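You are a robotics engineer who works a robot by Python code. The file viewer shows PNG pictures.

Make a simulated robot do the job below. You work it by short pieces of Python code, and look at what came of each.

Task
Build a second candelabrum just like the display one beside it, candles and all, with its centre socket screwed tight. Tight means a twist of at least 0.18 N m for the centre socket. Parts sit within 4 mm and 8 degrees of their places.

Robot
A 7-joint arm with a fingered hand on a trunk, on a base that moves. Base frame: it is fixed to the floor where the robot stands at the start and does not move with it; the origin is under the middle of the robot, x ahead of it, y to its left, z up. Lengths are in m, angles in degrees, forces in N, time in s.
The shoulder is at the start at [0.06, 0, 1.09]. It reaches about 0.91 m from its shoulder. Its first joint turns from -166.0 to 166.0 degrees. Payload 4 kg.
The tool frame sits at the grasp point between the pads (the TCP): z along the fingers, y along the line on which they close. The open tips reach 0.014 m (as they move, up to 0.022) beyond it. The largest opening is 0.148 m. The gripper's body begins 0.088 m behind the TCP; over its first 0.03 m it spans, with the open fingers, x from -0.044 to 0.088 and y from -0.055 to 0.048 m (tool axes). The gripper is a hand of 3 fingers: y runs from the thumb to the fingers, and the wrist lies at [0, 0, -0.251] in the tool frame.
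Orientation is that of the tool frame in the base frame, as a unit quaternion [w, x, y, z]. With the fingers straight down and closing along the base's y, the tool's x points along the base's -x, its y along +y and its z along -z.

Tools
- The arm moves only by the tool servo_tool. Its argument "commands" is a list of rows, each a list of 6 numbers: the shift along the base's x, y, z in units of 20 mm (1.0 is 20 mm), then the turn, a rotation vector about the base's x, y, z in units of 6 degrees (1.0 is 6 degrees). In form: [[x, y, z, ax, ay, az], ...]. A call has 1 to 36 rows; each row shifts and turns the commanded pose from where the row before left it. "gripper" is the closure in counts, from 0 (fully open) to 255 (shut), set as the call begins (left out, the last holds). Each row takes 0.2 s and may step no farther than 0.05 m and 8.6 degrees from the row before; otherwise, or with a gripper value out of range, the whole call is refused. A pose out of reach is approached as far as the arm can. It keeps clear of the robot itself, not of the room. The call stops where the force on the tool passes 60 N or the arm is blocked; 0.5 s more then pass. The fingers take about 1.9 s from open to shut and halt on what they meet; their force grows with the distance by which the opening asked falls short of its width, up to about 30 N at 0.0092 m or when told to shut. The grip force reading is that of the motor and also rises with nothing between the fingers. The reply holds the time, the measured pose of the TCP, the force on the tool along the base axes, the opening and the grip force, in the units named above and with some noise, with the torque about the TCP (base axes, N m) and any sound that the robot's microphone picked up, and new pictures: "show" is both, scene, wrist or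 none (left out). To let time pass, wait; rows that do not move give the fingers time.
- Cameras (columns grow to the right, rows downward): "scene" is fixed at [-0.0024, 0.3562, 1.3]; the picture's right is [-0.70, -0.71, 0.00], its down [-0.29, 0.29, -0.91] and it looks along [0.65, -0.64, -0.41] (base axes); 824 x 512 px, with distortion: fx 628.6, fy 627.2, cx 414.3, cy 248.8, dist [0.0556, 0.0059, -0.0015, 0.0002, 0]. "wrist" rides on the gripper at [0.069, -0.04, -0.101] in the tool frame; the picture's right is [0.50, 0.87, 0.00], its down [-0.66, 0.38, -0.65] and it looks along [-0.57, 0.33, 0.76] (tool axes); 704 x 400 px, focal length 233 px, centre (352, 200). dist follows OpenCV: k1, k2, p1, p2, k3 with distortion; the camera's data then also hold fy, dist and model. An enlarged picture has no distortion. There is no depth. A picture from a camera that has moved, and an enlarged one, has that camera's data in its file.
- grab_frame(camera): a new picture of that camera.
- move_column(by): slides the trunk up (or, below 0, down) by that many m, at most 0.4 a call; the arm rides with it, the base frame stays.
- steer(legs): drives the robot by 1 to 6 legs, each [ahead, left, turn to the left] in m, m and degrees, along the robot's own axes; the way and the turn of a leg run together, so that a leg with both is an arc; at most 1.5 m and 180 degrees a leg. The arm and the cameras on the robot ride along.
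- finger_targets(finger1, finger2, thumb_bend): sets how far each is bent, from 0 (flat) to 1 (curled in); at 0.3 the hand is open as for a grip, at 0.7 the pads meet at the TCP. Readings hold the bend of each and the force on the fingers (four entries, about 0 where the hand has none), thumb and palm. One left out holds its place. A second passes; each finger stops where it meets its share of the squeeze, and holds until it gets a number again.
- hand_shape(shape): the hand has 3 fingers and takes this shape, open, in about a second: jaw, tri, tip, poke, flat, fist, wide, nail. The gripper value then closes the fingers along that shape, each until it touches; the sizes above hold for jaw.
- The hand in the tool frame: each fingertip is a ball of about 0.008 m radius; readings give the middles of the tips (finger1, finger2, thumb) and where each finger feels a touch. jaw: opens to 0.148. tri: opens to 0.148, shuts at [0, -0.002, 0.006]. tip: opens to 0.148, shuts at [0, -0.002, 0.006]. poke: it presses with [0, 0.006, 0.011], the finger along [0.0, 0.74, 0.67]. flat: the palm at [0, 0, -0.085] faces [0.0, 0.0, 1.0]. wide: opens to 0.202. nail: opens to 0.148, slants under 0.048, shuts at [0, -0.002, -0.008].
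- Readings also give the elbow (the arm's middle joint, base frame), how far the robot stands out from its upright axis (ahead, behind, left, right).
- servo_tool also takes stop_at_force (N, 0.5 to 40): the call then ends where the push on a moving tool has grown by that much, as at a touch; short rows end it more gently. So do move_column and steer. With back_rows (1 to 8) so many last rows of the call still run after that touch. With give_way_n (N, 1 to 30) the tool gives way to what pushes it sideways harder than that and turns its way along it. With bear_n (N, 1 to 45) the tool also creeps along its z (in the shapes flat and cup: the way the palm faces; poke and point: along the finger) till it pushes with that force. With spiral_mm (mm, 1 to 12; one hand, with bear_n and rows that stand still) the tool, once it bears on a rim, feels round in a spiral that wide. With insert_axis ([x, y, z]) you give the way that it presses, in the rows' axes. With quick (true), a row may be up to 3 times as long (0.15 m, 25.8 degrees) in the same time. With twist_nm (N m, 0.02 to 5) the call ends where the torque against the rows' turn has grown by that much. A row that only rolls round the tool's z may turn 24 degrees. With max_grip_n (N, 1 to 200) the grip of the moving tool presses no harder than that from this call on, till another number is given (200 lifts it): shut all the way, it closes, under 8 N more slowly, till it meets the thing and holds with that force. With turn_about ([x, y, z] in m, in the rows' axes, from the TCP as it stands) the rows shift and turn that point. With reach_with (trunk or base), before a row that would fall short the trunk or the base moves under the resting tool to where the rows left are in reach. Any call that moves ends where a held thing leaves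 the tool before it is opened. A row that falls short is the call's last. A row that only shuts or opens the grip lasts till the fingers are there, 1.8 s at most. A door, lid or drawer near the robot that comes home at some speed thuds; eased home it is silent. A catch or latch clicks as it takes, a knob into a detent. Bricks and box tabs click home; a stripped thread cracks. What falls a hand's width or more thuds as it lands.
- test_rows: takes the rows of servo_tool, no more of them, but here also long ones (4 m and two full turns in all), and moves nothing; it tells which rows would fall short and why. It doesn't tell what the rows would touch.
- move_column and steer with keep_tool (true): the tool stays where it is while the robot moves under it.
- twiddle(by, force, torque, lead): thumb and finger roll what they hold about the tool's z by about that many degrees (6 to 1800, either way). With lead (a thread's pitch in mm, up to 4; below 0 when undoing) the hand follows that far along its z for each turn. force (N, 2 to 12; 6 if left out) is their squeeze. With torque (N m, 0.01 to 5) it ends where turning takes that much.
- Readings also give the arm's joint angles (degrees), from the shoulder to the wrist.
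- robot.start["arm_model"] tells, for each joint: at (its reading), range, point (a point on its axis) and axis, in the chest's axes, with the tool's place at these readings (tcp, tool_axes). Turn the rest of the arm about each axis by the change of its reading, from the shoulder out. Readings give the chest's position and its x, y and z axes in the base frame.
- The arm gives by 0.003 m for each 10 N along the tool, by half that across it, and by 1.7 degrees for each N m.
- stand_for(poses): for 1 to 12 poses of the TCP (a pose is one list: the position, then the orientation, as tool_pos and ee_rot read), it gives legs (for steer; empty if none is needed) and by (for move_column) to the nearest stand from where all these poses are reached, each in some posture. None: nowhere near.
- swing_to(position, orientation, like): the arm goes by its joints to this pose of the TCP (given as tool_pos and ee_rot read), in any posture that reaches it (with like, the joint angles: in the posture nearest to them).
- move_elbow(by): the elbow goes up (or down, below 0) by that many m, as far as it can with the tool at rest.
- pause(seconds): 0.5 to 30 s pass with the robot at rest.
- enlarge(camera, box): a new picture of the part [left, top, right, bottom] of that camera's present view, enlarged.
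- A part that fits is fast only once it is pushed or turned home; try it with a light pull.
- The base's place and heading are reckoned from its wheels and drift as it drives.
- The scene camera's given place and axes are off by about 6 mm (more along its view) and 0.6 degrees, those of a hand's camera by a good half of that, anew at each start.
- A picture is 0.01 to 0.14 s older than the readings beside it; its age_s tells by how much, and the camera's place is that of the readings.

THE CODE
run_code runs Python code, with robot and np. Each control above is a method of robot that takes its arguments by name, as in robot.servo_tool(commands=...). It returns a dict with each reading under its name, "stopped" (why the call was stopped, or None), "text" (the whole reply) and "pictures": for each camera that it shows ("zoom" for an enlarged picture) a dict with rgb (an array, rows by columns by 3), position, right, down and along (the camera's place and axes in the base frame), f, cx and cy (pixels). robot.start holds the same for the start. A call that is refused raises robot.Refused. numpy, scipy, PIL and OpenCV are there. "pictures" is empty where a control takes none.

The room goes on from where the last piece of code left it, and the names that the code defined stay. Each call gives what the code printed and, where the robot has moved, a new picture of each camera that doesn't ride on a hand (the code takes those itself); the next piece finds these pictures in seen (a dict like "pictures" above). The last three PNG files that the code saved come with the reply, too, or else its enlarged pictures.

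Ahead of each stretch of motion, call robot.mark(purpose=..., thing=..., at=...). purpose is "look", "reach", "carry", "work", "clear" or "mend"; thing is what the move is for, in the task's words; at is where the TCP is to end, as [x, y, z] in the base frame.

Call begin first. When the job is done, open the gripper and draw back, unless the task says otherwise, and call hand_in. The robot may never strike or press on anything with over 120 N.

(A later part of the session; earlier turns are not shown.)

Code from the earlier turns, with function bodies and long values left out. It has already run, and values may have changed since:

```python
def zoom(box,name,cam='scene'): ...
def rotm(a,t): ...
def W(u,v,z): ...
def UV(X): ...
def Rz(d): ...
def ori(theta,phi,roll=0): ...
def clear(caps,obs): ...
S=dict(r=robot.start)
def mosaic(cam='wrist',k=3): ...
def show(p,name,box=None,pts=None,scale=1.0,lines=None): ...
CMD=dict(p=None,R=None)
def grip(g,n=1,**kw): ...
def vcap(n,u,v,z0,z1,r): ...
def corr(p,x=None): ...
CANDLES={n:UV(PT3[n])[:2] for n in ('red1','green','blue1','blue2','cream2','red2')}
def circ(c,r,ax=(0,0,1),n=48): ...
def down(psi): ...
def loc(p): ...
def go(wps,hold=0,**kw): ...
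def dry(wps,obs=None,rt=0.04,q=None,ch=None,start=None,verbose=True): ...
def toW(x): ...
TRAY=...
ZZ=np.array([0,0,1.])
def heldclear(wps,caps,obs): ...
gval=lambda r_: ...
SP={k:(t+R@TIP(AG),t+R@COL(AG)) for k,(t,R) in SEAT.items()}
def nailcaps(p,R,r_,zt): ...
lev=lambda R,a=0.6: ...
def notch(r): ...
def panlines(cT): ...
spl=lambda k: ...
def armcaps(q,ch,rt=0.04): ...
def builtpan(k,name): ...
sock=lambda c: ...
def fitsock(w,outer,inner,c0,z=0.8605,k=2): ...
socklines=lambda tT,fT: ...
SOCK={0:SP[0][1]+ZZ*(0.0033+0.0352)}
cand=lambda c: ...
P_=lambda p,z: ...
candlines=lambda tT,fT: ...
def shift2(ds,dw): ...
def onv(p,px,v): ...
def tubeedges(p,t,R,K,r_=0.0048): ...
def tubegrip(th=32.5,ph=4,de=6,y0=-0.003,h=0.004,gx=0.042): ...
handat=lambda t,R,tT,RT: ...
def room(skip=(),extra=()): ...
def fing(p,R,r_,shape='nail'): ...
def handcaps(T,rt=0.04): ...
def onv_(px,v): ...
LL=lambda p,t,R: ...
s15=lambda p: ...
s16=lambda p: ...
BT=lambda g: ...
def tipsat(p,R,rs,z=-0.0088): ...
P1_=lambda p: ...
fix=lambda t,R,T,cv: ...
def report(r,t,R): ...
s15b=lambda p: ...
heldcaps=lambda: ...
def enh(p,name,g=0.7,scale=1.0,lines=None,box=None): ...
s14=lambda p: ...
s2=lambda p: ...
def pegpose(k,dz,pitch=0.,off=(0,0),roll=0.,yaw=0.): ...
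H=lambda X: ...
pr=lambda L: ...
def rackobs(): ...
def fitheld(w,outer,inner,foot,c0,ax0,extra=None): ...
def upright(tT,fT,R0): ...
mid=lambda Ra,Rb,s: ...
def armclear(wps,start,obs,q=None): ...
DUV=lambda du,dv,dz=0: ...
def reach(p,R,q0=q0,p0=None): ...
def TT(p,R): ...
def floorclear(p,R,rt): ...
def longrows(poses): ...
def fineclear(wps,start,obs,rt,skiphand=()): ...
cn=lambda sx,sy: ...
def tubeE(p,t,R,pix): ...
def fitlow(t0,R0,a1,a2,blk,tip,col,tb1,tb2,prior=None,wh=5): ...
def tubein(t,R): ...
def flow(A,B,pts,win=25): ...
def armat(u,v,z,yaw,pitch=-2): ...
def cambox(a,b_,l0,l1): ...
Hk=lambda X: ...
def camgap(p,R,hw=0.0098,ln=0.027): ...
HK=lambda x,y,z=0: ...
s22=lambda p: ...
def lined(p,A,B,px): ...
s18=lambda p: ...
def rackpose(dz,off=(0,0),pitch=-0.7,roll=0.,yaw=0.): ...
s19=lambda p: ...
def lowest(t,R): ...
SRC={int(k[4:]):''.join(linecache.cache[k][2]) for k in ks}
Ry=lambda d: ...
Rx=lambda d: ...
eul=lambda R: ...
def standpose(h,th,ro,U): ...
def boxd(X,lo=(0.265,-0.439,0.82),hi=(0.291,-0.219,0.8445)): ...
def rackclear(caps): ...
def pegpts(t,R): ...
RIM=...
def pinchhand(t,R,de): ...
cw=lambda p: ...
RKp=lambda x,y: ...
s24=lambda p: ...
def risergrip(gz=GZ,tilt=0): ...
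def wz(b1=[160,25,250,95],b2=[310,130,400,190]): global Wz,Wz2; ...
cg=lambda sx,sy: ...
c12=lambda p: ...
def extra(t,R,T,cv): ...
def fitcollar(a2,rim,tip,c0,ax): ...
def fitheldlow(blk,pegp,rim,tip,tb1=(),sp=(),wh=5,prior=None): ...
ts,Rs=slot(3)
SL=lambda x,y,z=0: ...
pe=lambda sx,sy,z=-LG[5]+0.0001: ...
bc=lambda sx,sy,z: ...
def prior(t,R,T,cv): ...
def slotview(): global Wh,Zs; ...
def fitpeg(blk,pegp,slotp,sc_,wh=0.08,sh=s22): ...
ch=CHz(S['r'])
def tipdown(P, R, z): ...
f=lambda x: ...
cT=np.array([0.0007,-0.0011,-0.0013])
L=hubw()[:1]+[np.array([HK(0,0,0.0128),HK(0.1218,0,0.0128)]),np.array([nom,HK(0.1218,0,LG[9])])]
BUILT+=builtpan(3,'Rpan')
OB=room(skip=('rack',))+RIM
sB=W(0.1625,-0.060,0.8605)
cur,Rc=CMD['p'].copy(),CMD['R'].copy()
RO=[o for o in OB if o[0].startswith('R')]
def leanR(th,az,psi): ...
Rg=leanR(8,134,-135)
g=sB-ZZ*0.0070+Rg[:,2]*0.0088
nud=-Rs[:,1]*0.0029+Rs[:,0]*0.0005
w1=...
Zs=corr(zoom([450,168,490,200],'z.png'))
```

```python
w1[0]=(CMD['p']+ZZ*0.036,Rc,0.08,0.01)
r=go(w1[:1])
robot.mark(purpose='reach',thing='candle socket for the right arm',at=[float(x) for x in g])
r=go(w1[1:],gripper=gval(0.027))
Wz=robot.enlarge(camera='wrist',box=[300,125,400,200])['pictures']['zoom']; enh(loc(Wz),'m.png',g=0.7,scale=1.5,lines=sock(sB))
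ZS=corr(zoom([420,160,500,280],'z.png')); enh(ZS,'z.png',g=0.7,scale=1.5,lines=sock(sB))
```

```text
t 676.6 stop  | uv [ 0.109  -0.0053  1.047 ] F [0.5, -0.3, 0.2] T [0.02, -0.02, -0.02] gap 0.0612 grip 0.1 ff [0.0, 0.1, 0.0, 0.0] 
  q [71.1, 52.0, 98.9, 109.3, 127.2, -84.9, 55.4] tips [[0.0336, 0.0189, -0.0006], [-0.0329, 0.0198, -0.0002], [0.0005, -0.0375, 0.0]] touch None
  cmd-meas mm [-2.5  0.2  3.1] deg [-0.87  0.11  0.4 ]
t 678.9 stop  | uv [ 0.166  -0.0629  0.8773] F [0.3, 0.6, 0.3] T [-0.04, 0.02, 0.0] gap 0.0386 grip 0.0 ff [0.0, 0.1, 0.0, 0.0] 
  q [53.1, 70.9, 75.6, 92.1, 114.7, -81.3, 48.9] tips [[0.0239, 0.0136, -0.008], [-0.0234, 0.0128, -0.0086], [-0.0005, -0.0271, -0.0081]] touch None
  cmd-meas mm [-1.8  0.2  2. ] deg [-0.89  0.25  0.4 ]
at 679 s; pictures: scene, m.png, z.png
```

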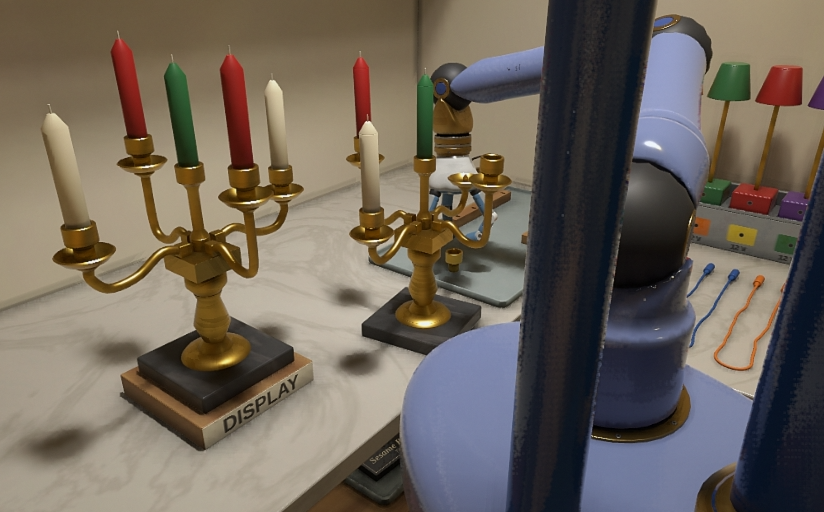

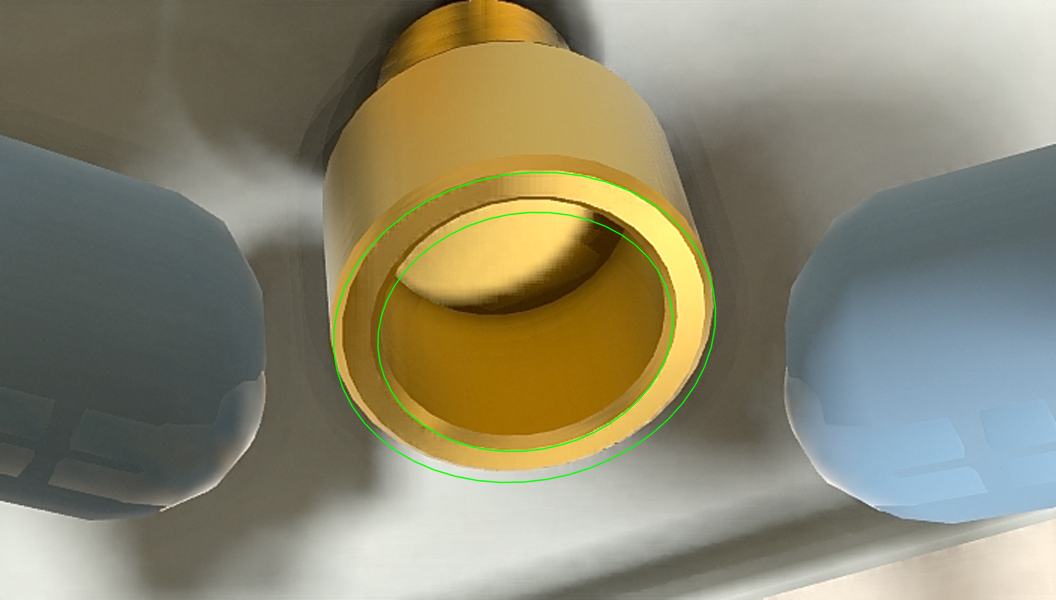

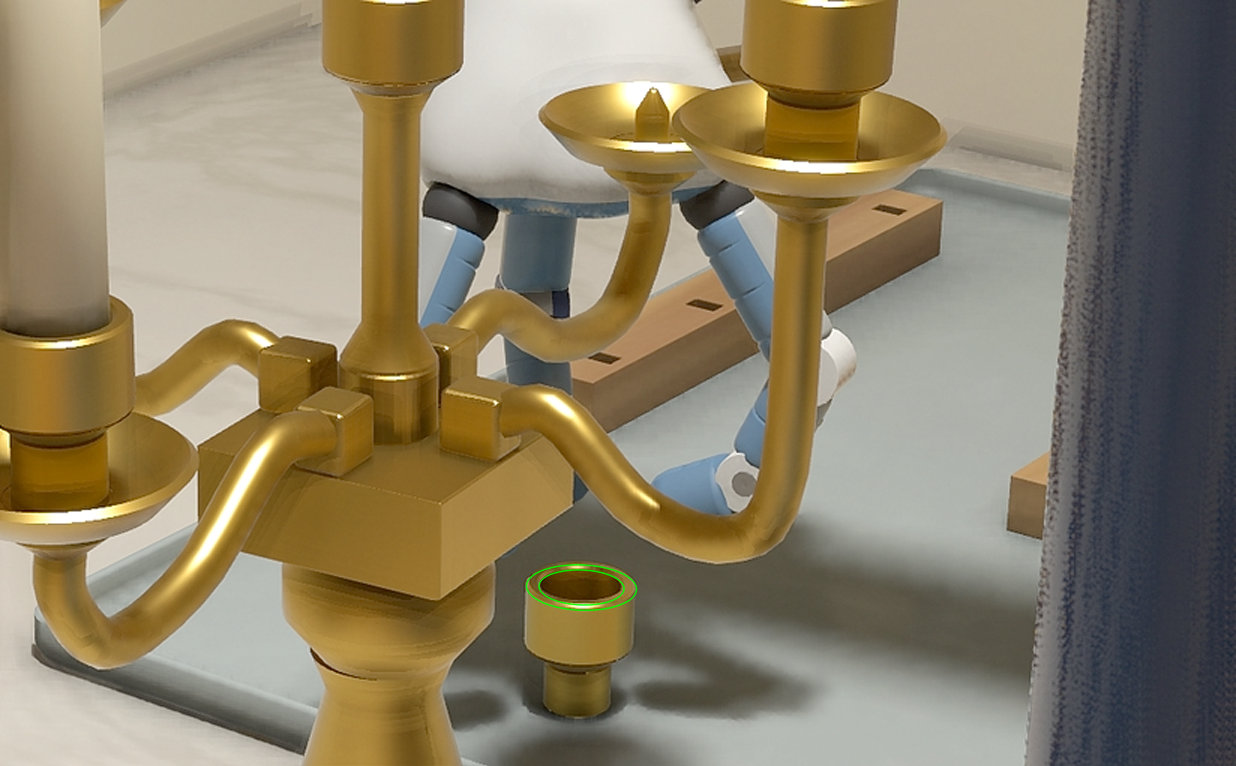

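```python
wz_=loc(Wz)
outer=s15([(332,325),(348,260),(395,203),(460,168),(535,154),(605,166),(665,203),(703,255),(713,305),(698,365),(655,420),(590,456),(515,470),(445,460),(385,425),(345,378)])
inner=s15([(371,330),(388,275),(440,222),(530,197),(610,215),(662,260),(677,310),(660,370),(600,425),(520,449),(440,435),(388,388)])
sBm=fitsock(wz_,outer,inner,sB,k=0.7)
g=sBm-ZZ*0.0070+Rg[:,2]*0.0088
wd=[(g-Rg[:,2]*0.02,Rg,0.05,0.006),(g,Rg,0.05)]
dry(wd,obs=[o for o in OB if o[0]!='sB'],rt=0.027)
r=go(wd)
r=grip(255,n=1,max_grip_n=9); r=grip(255,n=2); notch(r)
Wz=robot.enlarge(camera='wrist',box=[295,140,405,225])['pictures']['zoom']; enh(loc(Wz),'m.png',g=0.65,scale=1.6,lines=sock(sBm))
```

```text
socket top [ 0.1623 -0.061   0.8607] [ 0.   0.1  0.2  0.2  0.3  0.1 -0.1 -0.1  0.   0.1  0.3  0.2  0.1 -0.  -0.3 -0.1 -0.  -0.1  0.1 -0.  -0.2 -0.1 -0.  -0.  -0.   0.2  0.2 -0.1  0.1]
rows 4 ikerr 0.0000 clear 0.0211 ('f2m', 'rimL') q_end [ 54.  73.  74.  94. 113. -78.  50.] elbow [-0.129 -0.085  1.177] margin [110.  45.  71.  53.  49.  34. 122.] maxstep 1.0
 test: every row is in reach
t 680.0 stop  | uv [ 0.1621 -0.0606  0.8433] F [0.0, 0.3, 0.2] T [0.0, 0.04, 0.01] gap 0.0386 grip 0.0 ff [0.0, 0.1, 0.0, 0.0] 
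  q [53.0, 73.1, 72.7, 93.6, 112.3, -77.8, 49.7] tips [[0.0239, 0.0136, -0.008], [-0.0234, 0.0128, -0.0086], [-0.0005, -0.0271, -0.0081]] touch None
  cmd-meas mm [-0.8  0.4  2.4] deg [-0.86  0.25  0.35]
t 681.1 stop  | uv [ 0.1622 -0.0606  0.8432] F [-0.27, 0.04, 0.31] T [0.0, 0.01, -0.02] gap 0.0259 grip 9.0 ff [3.7, 4.3, 3.8, 0.0] 
  q [53.1, 73.1, 72.7, 93.6, 112.3, -77.8, 49.8] tips [[0.0164, 0.0098, -0.0091], [-0.0157, 0.0093, -0.0093], [-0.0001, -0.0218, -0.0084]] touch [[0.0132, 0.0058, -0.0093], [-0.0112, 0.0052, -0.0088], [0.0002, -0.0167, -0.0076]]
t 681.7 stop  | uv [ 0.1622 -0.0605  0.8432] F [-0.19, -0.03, -0.14] T [0.01, 0.01, 0.01] gap 0.0258 grip 5.7 ff [4.7, 4.6, 4.1, 0.1] 
  q [53.1, 73.1, 72.7, 93.6, 112.3, -77.8, 49.8] tips [[0.0164, 0.0098, -0.0091], [-0.0171, 0.0087, -0.0078], [-0.0009, -0.0218, -0.0092]] touch [[0.0121, 0.0059, -0.009], [-0.0109, 0.0061, -0.0093], [-0.0002, -0.0162, -0.0079]]
  tip r 19.1 z -9.1 touch r 13.5 z -9.0  angle -1
  tip r 19.2 z -7.8 touch r 12.5 z -9.3  angle 13
  tip r 21.8 z -9.2 touch r 16.2 z -7.9  angle -13
at 682 s; pictures: scene, m.png
```

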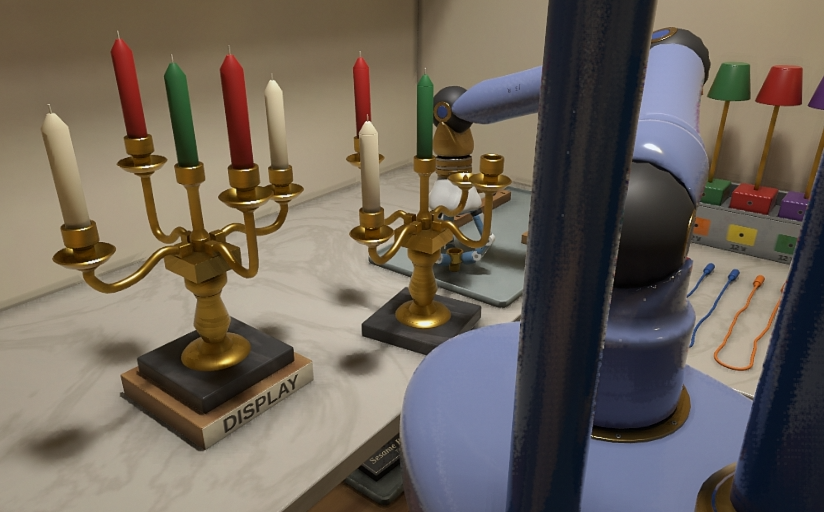

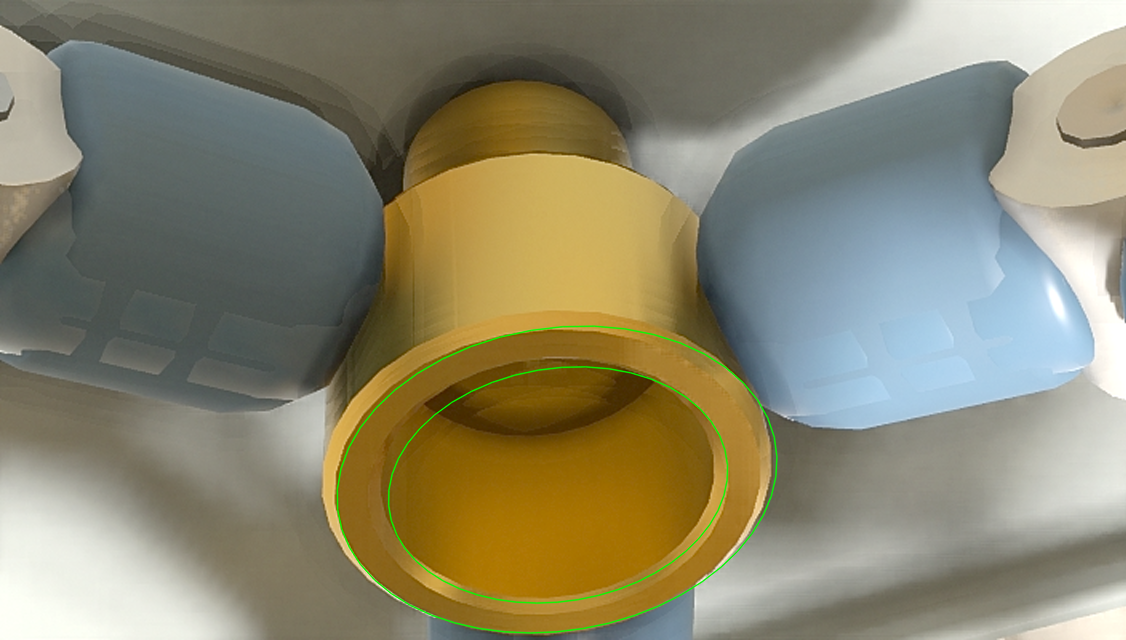

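```python
wz_=loc(Wz)
outer=s16([(322,490),(338,425),(385,370),(460,328),(560,309),(650,320),(720,355),(760,405),(770,455),(757,515),(710,575),(430,612),(365,578),(333,535)])
inner=s16([(368,495),(388,440),(450,385),(555,356),(645,370),(705,412),(727,465),(705,535),(640,590),(545,612),(450,598),(390,555)])
foot=s16([(405,180),(420,135),(460,98),(520,80),(575,88),(612,118),(630,160)])
tT,fT=fitheld(wz_,outer,inner,foot,sBm,ZZ.copy())
TRAY[:]=[o for o in TRAY if o[0]!='sB']; OB=room(skip=('rack',))+RIM
spR=cur+nud*0.85+Rc@cT; spR[2]=1.021; print(UV(spR)); SP[3]=(spR.copy(),spR-ZZ*0.0168)
RS=upright(tT,fT,Rg); hov=spR+ZZ*0.008-RS@fT; print((Rz(-8.45)@RS[:,2]).round(3))
wps=[(g+ZZ*0.03+DUV(0.002,-0.002),Rg,0.1,0.01),(g-Rg[:,2]*0.15+DUV(0.004,-0.004),Rg,0.22),(hov+DUV(0.055,-0.055,0.015),RS,0.18,0.025),(hov+ZZ*0.012,RS,0.1,0.008),(hov,RS,0.06)]
q=dry(wps,obs=OB,rt=0.021); heldclear(wps,[('sock',tT,fT-np.array([0,0,0.008]),0.01)],[o for o in OB if o[0] not in ('Rspike','rimL')])
robot.mark(purpose='carry',thing='candle socket to the right arm',at=[float(x) for x in hov-ZZ*0.022])
r=go(wps); notch(r)
MW=mosaic()
Wz=robot.enlarge(camera='wrist',box=[295,120,405,235])['pictures']['zoom']; enh(loc(Wz),'m.png',g=0.65,scale=1.7,lines=socklines(tT,fT)+spl(3))
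ZS=corr(zoom([435,138,500,195],'z.png')); enh(ZS,'z.png',g=0.7,scale=1.5,lines=socklines(tT,fT)+spl(3))
```

```text
top in tool [  1.3  -0.4 -17.7] foot [ 0.9 -3.4 17.4] tilt in hand 4.8 world 3.3 [ 0.1  0.  -0.  -0.   0.1  0.2  0.3  0.2 -0.1 -0.1 -0.  -0.2  0.2  0.2  0.  -0.3 -0.3 -0.2 -0.1 -0.1 -0.1 -0.2 -0.  -0.1  0.1  0.1 -0.  -0.2 -0.2  0.   0.2
  0.  -0.1]
[ 0.1077 -0.0053  1.021 ]
[-0.067  0.051 -0.996]
rows 13 ikerr 0.0000 clear 0.024 ('palmrim', 'Rpan') q_end [ 68.  53.  96. 104. 131. -89.  53.] elbow [-0.201 -0.034  1.298] margin [ 96.  46.  50.  43.  32.  20. 119.] maxstep 5.0
 test: every row is in reach
 held clear (np.float64(0.0062), 'sock', 'R')
t 684.8 stop  | uv [ 0.1102 -0.004   1.0443] F [-0.6, -0.3, -0.8] T [0.01, -0.02, 0.01] gap 0.0252 grip 6.3 ff [4.3, 4.2, 5.8, 0.0] 
  q [67.1, 52.9, 95.6, 104.7, 129.8, -89.6, 53.9] tips [[0.0172, 0.0095, -0.0092], [-0.0171, 0.0087, -0.0078], [-0.0009, -0.0218, -0.0092]] touch [[0.0123, 0.0061, -0.0093], [-0.0123, 0.0052, -0.0097], [-0.0007, -0.0169, -0.0078]]
  cmd-meas mm [-1.6  0.3  2.7] deg [-1.18  0.36  0.27]
  tip r 19.6 z -9.2 touch r 13.7 z -9.3  angle 1
  tip r 19.2 z -7.8 touch r 13.4 z -9.7  angle 18
  tip r 21.8 z -9.2 touch r 16.9 z -7.8  angle -16
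at 685 s; pictures: scene, m.png, z.png
```

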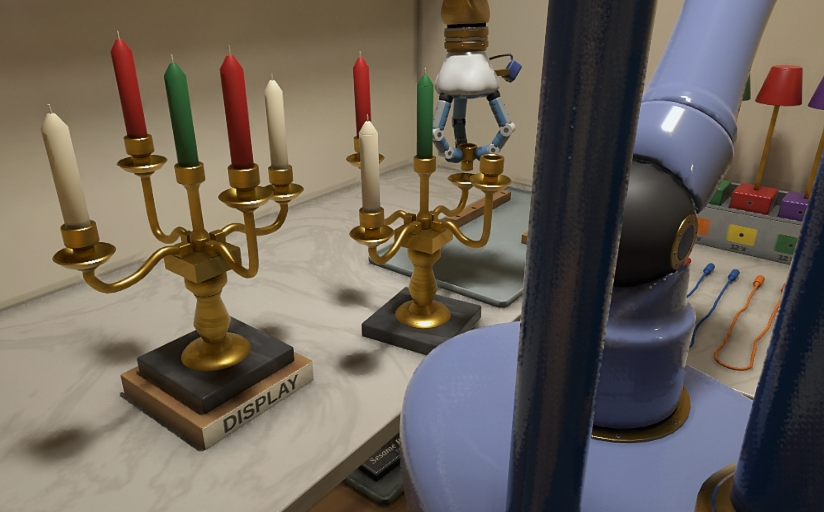

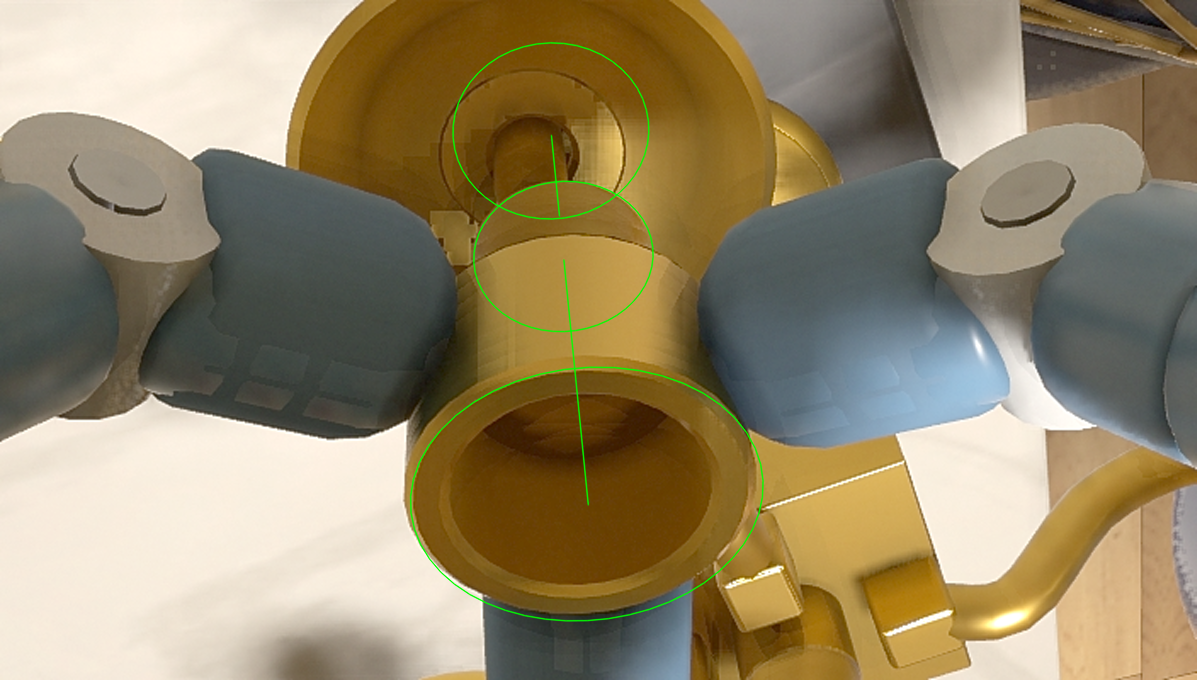

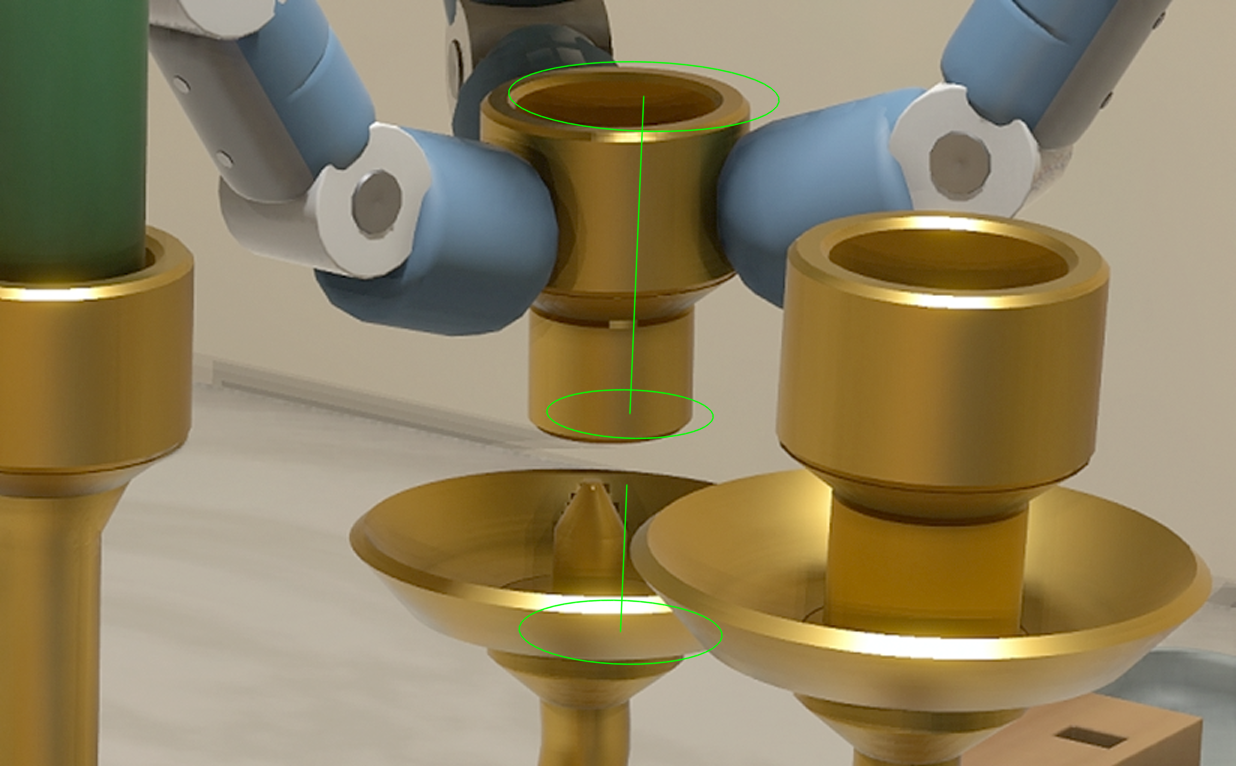

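```python
d=shift2(-0.0017,-0.0023); print(UV(hov+d)-UV(hov))
tgt=hov+d-ZZ*0.0215
r=go([(hov+d-ZZ*0.002,RS,0.015,0.002),(tgt,RS,0.018)],stop_at_force=3.2); notch(r)
ZS=corr(zoom([435,145,500,202],'z.png')); enh(ZS,'z.png',g=0.7,scale=1.3,lines=spl(3)+[circ(SP[3][1]+d+ZZ*0.038,0.0144)])
Wz=robot.enlarge(camera='wrist',box=[295,135,405,235])['pictures']['zoom']; enh(loc(Wz),'m.png',g=0.65,scale=1.4)
```

```text
shift mm [2.3 0.1] cond 2.0
[ 0.0023 -0.0002  0.    ]
t 686.5 stop  | uv [ 0.1114 -0.0047  1.0237] F [0.5, -1.1, 1.4] T [0.02, -0.03, -0.01] gap 0.0252 grip 6.2 ff [4.4, 4.3, 6.0, 0.0] 
  q [66.2, 54.0, 93.2, 106.2, 128.2, -87.1, 54.6] tips [[0.0172, 0.0095, -0.0092], [-0.0156, 0.0078, -0.009], [-0.0009, -0.0218, -0.0092]] touch [[0.0127, 0.0062, -0.0085], [-0.0122, 0.005, -0.0094], [0.0006, -0.017, -0.0081]]
  cmd-meas mm [-1.9  1.1  1.8] deg [-1.19  0.36  0.28]
  tip r 19.6 z -9.2 touch r 14.1 z -8.5  angle -7
  tip r 17.4 z -9.0 touch r 13.2 z -9.4  angle 5
  tip r 21.8 z -9.2 touch r 17.0 z -8.1  angle -13
at 687 s; pictures: scene, z.png, m.png
```

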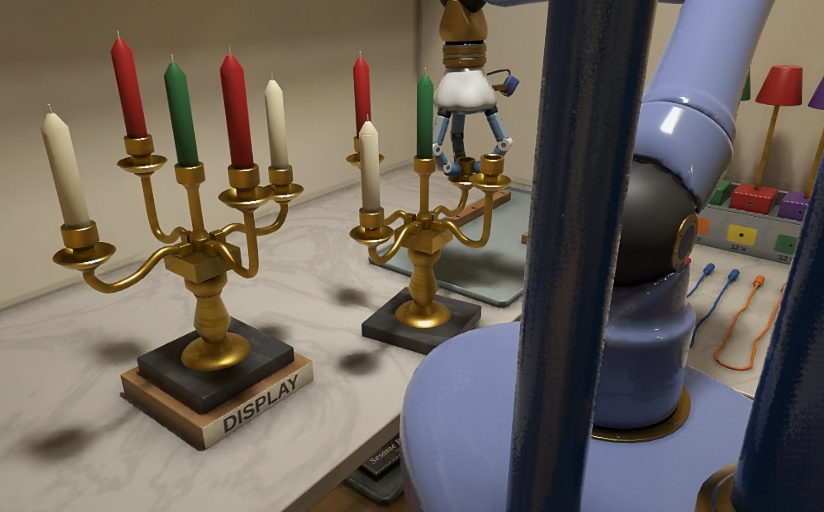

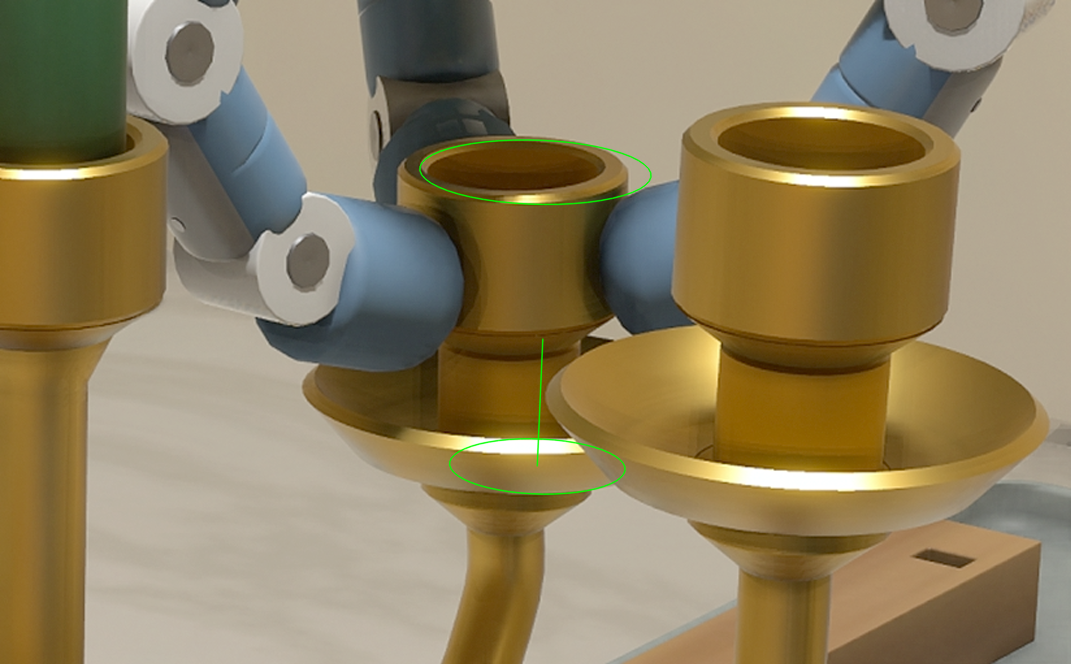

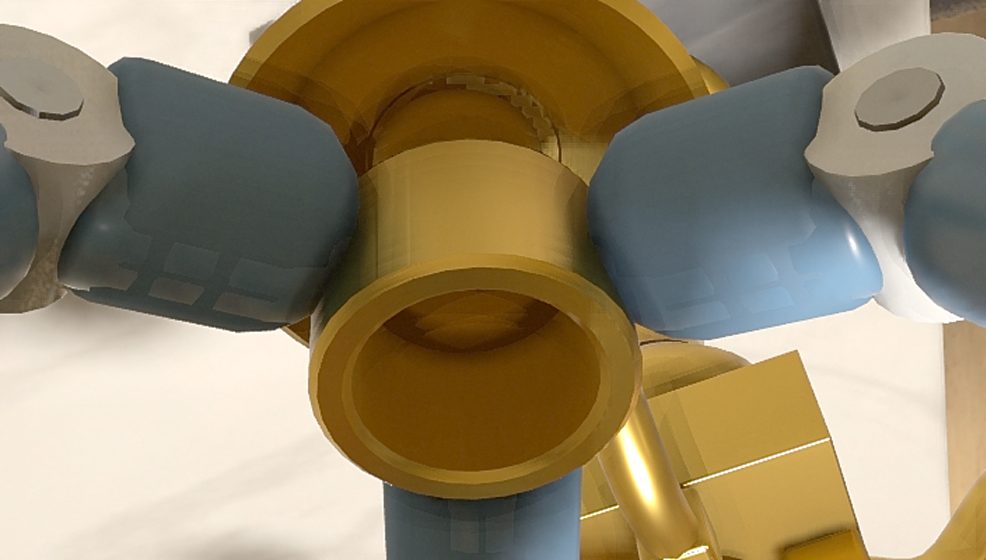

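```python
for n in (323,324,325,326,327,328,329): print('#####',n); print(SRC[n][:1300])
SOCK[3]=toW(tT); print(UV(SOCK[3]),CANDLES)
Rsock=[vcap('Rsock',*UV(SOCK[3])[:2],1.014,1.028,0.0155)]
Acand=[vcap('Acandle',*UV(SOCK[2])[:2],1.09,1.19,0.0105)]
OB=room(skip=('rack',))+RIM+Rsock
def search(name,skip,ths,azs,extra=()):
    c=W(*CANDLES[name],0.0); O=[o for o in OB if o[0] not in skip+(name,)]+list(extra); near=[o for o in O if o[0] in('blue1','blue2','red2','cream1','crack')]; out=[]
    for th in ths:
        for az in azs:
            R=ori(th,az,0); p=c+ZZ*0.922+R[:,2]*0.0088; q,e=reach(p,R); q2,e2=reach(p+ZZ*0.05,R)
            if e>1e-4 or e2>1e-4 or q2[3]<24: continue
            arm=min(clear(armcaps(q,ch)[:3],O),clear(armcaps(q2,ch)[:3],O))
            for ro in range(-150,91,15):
                R=ori(th,az,ro); cl=clear(handcaps(TT(p,R),0.027),near); out.append((float(cl[0]),th,az,ro,cl[1:],round(q2[3]),float(arm[0]),arm[1:]))
    out.sort(reverse=True)
    for o in out[:7]: print(name,o)
search('cream1',(),(22,25,28),(-80,-66,-55)); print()
search('cream1',('red2',),(22,25,28),(-80,-66,-55),Acand); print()
search('red2',(),(10,13,16,20),(-85,-68,-50)); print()
search('red2',('cream1',),(10,13,16,20),(-85,-68,-50))
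```

```text
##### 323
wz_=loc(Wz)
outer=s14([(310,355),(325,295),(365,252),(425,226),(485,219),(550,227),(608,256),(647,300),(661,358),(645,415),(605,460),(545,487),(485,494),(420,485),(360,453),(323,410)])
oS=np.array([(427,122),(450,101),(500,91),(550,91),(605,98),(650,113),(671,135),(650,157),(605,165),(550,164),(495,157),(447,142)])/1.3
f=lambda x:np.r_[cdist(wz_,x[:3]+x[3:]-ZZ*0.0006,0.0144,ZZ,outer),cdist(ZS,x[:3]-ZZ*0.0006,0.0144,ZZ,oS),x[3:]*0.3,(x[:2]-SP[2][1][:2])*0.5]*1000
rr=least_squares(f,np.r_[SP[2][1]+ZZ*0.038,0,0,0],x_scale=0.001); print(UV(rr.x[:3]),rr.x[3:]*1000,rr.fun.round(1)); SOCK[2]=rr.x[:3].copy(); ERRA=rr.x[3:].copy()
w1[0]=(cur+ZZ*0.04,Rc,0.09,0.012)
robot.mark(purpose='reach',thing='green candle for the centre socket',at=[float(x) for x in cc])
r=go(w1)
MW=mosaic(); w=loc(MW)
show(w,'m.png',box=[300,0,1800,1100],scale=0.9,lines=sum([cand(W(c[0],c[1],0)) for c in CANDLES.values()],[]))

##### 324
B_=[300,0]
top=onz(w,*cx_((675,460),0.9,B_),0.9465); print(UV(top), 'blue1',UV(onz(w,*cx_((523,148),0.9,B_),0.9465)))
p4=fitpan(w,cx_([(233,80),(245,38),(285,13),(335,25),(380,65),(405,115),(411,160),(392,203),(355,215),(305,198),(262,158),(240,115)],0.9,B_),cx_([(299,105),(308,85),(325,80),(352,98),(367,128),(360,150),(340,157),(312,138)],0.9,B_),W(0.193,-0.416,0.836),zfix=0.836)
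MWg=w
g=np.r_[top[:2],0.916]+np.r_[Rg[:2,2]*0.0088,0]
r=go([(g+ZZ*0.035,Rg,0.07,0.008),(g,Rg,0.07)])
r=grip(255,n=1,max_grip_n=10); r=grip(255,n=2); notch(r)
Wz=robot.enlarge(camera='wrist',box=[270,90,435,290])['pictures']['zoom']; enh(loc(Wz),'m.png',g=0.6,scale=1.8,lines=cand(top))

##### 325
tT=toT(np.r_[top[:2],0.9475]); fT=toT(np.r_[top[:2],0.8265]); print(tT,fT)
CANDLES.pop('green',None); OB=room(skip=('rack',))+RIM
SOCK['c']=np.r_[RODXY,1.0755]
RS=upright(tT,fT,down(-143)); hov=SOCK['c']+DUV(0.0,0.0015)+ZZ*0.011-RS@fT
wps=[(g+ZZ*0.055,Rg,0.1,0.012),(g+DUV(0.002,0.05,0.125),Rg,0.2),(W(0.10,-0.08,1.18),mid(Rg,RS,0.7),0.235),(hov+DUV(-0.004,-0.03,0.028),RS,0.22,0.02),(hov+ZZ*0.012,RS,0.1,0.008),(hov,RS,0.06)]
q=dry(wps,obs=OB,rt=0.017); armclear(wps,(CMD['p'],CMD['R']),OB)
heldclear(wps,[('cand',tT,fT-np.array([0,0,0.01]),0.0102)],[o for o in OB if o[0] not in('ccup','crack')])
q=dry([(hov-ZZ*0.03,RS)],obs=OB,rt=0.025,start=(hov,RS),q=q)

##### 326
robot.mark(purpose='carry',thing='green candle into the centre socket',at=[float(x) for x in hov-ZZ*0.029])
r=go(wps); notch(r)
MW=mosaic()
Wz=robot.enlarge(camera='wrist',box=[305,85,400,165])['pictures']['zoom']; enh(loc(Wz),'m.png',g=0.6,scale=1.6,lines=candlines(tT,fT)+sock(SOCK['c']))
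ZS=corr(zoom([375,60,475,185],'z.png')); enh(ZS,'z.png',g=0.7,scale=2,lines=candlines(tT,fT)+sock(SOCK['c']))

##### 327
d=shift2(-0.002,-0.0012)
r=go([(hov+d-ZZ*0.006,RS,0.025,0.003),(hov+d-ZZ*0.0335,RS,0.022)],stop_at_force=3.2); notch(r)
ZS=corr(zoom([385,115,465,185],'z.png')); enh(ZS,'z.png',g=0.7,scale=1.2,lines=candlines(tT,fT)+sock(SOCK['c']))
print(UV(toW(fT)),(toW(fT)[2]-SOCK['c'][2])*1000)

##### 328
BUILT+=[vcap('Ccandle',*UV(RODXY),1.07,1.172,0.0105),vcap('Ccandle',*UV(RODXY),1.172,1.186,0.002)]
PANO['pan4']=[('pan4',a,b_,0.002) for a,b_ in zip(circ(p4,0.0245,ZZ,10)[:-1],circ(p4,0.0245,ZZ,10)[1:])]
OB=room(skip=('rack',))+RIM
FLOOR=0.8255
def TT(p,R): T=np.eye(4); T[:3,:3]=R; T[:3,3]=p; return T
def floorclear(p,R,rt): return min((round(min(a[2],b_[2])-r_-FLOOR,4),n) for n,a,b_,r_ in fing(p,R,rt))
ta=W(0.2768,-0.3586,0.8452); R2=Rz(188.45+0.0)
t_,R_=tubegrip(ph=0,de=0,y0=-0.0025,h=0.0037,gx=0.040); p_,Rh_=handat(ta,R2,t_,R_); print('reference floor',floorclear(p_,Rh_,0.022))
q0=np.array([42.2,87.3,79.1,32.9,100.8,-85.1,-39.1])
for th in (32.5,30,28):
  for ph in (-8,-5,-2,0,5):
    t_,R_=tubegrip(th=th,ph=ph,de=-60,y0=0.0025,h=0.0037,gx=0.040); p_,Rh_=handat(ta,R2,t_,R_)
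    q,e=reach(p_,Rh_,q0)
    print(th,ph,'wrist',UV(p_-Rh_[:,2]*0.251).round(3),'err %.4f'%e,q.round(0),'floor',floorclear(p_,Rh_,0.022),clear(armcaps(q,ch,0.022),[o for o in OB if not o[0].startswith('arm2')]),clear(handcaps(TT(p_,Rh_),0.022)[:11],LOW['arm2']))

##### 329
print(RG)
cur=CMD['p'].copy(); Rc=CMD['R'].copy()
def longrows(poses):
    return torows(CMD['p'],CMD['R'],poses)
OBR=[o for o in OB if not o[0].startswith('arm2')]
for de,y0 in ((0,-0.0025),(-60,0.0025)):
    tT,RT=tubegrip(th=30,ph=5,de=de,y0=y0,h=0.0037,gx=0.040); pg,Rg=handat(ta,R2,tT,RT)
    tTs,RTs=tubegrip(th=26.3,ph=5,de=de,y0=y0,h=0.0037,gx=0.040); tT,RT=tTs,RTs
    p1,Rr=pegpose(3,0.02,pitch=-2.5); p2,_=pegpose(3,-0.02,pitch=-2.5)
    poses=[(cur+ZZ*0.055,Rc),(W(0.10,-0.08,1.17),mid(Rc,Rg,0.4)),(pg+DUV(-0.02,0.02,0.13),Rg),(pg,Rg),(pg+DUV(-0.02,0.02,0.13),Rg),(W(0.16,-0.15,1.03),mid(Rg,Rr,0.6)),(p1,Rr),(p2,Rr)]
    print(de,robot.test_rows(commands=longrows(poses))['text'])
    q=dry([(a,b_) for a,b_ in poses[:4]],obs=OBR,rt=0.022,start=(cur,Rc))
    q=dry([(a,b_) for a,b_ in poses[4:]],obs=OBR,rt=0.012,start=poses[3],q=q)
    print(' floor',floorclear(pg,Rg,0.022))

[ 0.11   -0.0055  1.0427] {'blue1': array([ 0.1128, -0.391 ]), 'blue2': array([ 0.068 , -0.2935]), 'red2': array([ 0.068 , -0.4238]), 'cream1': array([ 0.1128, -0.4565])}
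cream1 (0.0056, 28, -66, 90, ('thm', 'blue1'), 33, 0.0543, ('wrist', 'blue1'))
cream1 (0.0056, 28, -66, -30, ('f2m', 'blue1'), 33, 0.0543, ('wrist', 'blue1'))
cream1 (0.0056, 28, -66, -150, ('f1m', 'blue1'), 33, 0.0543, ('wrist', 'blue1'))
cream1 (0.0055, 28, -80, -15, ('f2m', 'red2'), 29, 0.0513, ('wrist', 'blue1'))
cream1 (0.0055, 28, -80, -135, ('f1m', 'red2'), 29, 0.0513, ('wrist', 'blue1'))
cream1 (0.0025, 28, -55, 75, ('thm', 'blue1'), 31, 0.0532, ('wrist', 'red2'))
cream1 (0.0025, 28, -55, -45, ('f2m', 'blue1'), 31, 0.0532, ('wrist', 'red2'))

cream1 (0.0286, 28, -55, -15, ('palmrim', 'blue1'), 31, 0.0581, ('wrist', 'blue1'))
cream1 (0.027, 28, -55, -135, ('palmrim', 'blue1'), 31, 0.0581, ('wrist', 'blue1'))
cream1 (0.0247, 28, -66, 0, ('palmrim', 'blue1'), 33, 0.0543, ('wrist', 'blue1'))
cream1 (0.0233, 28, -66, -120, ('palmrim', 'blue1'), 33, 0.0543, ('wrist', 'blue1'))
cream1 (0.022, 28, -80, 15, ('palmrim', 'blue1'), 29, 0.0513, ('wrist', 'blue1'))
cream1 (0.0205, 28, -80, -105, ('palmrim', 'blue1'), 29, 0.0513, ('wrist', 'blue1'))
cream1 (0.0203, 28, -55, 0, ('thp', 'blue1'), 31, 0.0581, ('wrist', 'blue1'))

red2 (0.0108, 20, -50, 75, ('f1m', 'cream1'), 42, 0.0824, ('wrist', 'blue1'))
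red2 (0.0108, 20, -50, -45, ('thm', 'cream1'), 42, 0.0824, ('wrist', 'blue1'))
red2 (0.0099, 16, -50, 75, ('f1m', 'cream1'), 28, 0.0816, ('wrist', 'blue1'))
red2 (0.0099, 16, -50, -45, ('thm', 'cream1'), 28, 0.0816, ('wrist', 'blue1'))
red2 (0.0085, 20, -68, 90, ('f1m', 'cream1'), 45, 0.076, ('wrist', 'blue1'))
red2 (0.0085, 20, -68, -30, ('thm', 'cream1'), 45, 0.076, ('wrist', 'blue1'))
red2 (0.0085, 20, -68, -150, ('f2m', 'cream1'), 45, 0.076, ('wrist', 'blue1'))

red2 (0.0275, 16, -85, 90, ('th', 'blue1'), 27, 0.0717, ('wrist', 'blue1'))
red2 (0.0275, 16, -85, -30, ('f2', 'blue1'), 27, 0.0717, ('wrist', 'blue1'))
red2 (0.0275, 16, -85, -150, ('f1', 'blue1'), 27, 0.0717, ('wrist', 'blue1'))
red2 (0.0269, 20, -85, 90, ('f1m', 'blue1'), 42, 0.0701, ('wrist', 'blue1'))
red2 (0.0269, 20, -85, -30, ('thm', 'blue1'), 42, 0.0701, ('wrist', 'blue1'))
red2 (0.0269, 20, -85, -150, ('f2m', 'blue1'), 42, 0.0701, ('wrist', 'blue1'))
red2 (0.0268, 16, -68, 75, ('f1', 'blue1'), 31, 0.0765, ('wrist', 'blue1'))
at 687 s; pictures: none, as the robot has not moved
```

```python
BUILT+=Rsock; OB=room(skip=('rack',))+RIM
cur,Rc=CMD['p'].copy(),CMD['R'].copy(); Rg=ori(18,-52,-43); c=W(*CANDLES['red2'],0)+[-0.003,0,0]; g=c+ZZ*0.922+Rg[:,2]*0.0088
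w1=[(cur+ZZ*0.036,Rc,0.09,0.012),(W(0.10,-0.12,1.07),mid(Rc,Rg,0.2),0.22),(g+ZZ*0.09+DUV(-0.01,0.035),Rg,0.235,0.03),(g+ZZ*0.056,Rg,0.12)]
q=dry(w1,obs=[o for o in OB if o[0] not in('Rpan','Rsock','Rspike')],rt=0.027); armclear(w1,(cur,Rc),OB); fineclear(w1[1:],w1[0][:2],OB,0.027)
fineclear([(g,Rg)],w1[-1][:2],[o for o in OB if o[0]!='red2'],0.027)
robot.mark(purpose='clear',thing='right candle socket',at=[float(x) for x in w1[0][0]])
r=grip(gval(0.027))
ZS=corr(zoom([435,145,500,202],'z.png')); enh(ZS,'z.png',g=0.7,scale=1.3,lines=[circ(SOCK[3],0.0144)])
Wz=robot.enlarge(camera='wrist',box=[295,135,405,235])['pictures']['zoom']; enh(loc(Wz),'m.png',g=0.65,scale=1.4,lines=sock(SOCK[3]))
```

```text
rows 15 ikerr 0.0000 clear 0.0171 ('f2', 'red2') q_end [ 59.  78.  88.  37.  98. -80. -45.] elbow [-0.156 -0.095  1.157] margin [ 92.  40.  50.  35.  33.  20. 118.] maxstep 11.0
 test: every row is in reach
  arm links (np.float64(0.0784), 'wrist', 'Ccandle')
  fine ((np.float64(0.0171), 'f2', 'red2'), [0.067, -0.426, 0.97])
  fine ((np.float64(0.0107), 'thm', 'blue1'), [0.067, -0.426, 0.914])
t 687.7 stop  | uv [ 0.1113 -0.0043  1.0233] F [0.21, -0.32, 0.93] T [0.0, 0.01, -0.01] gap 0.0368 grip 0.1 ff [0.0, 0.0, 0.1, 0.1] 
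  q [66.3, 54.0, 93.2, 106.3, 128.2, -87.0, 54.6] tips [[0.0221, 0.0129, -0.0083], [-0.0226, 0.0134, -0.0086], [-0.0007, -0.0266, -0.0079]] touch None
at 688 s; pictures: scene, z.png, m.png
```

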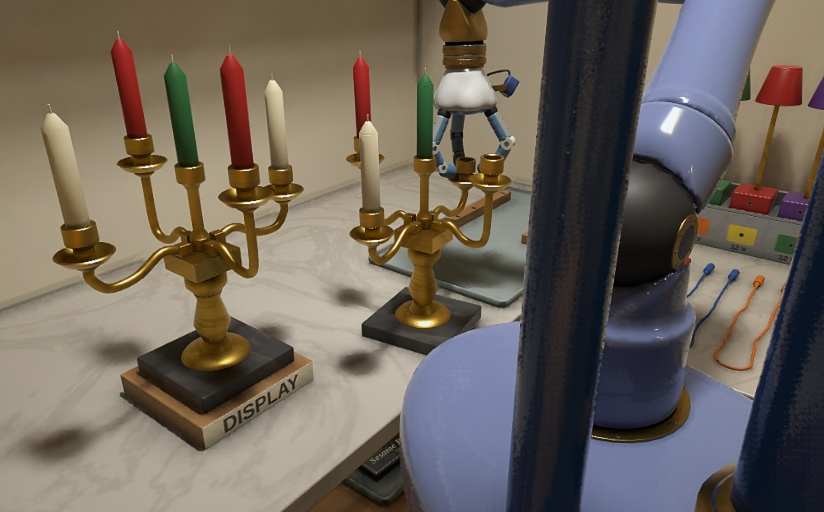

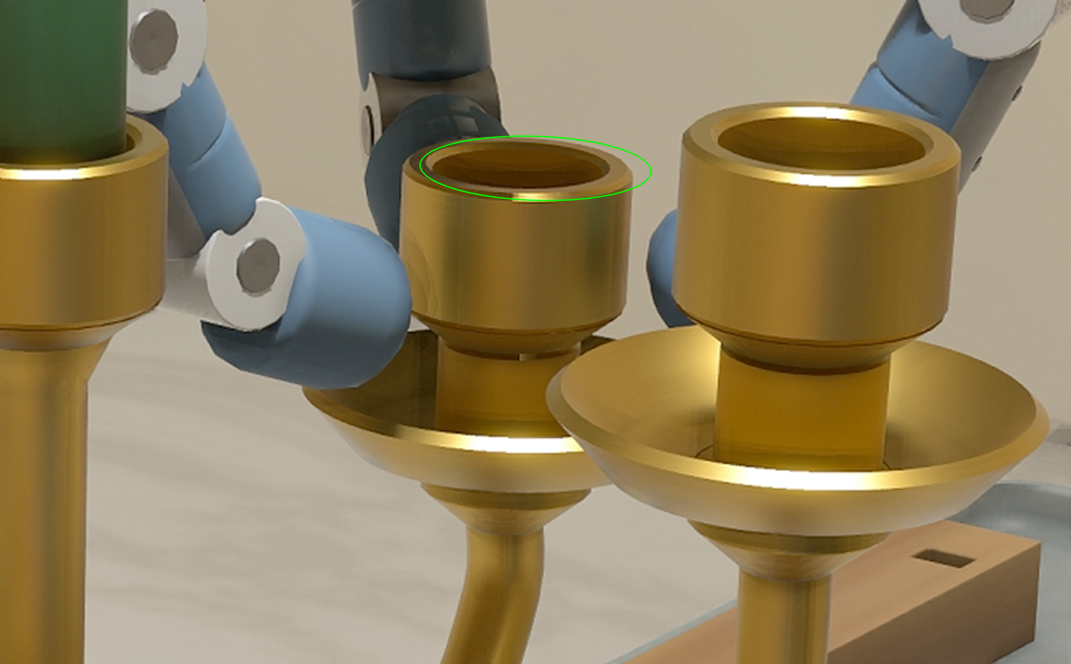

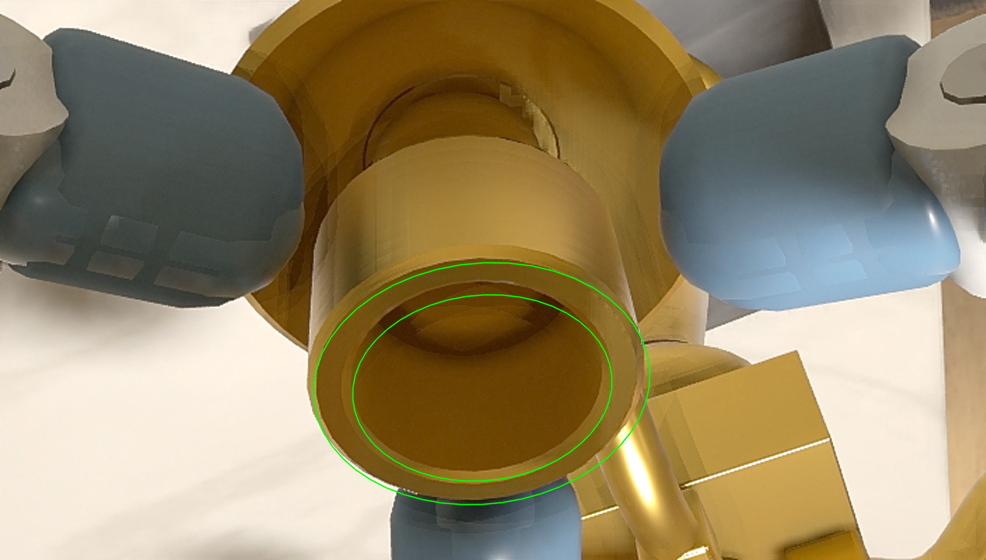

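```python
SOCK[3]=W(0.1105,-0.0060,1.0425)
robot.mark(purpose='reach',thing='red candle for the front socket',at=[float(x) for x in g])
r=go(w1)
MW=mosaic(); w=loc(MW)
show(w,'m.png',box=[300,0,1800,1100],scale=1.0,lines=sum([cand(W(c_[0],c_[1],0)+[-0.003,0,0]) for c_ in CANDLES.values()],[]))
```

```text
t 691.4 stop  | uv [ 0.0685 -0.426   0.9677] F [-0.7, 0.0, -0.8] T [-0.01, 0.04, 0.0] gap 0.0372 grip 0.1 ff [0.0, 0.0, 0.0, 0.0] 
  q [60.1, 77.9, 86.0, 39.5, 99.6, -77.9, -44.4] tips [[0.0226, 0.0135, -0.008], [-0.0239, 0.0132, -0.0071], [-0.0007, -0.0266, -0.0079]] touch None
  cmd-meas mm [-1.9  0.2  2.4] deg [-0.93 -0.44  0.14]
at 691 s; pictures: scene, m.png
```

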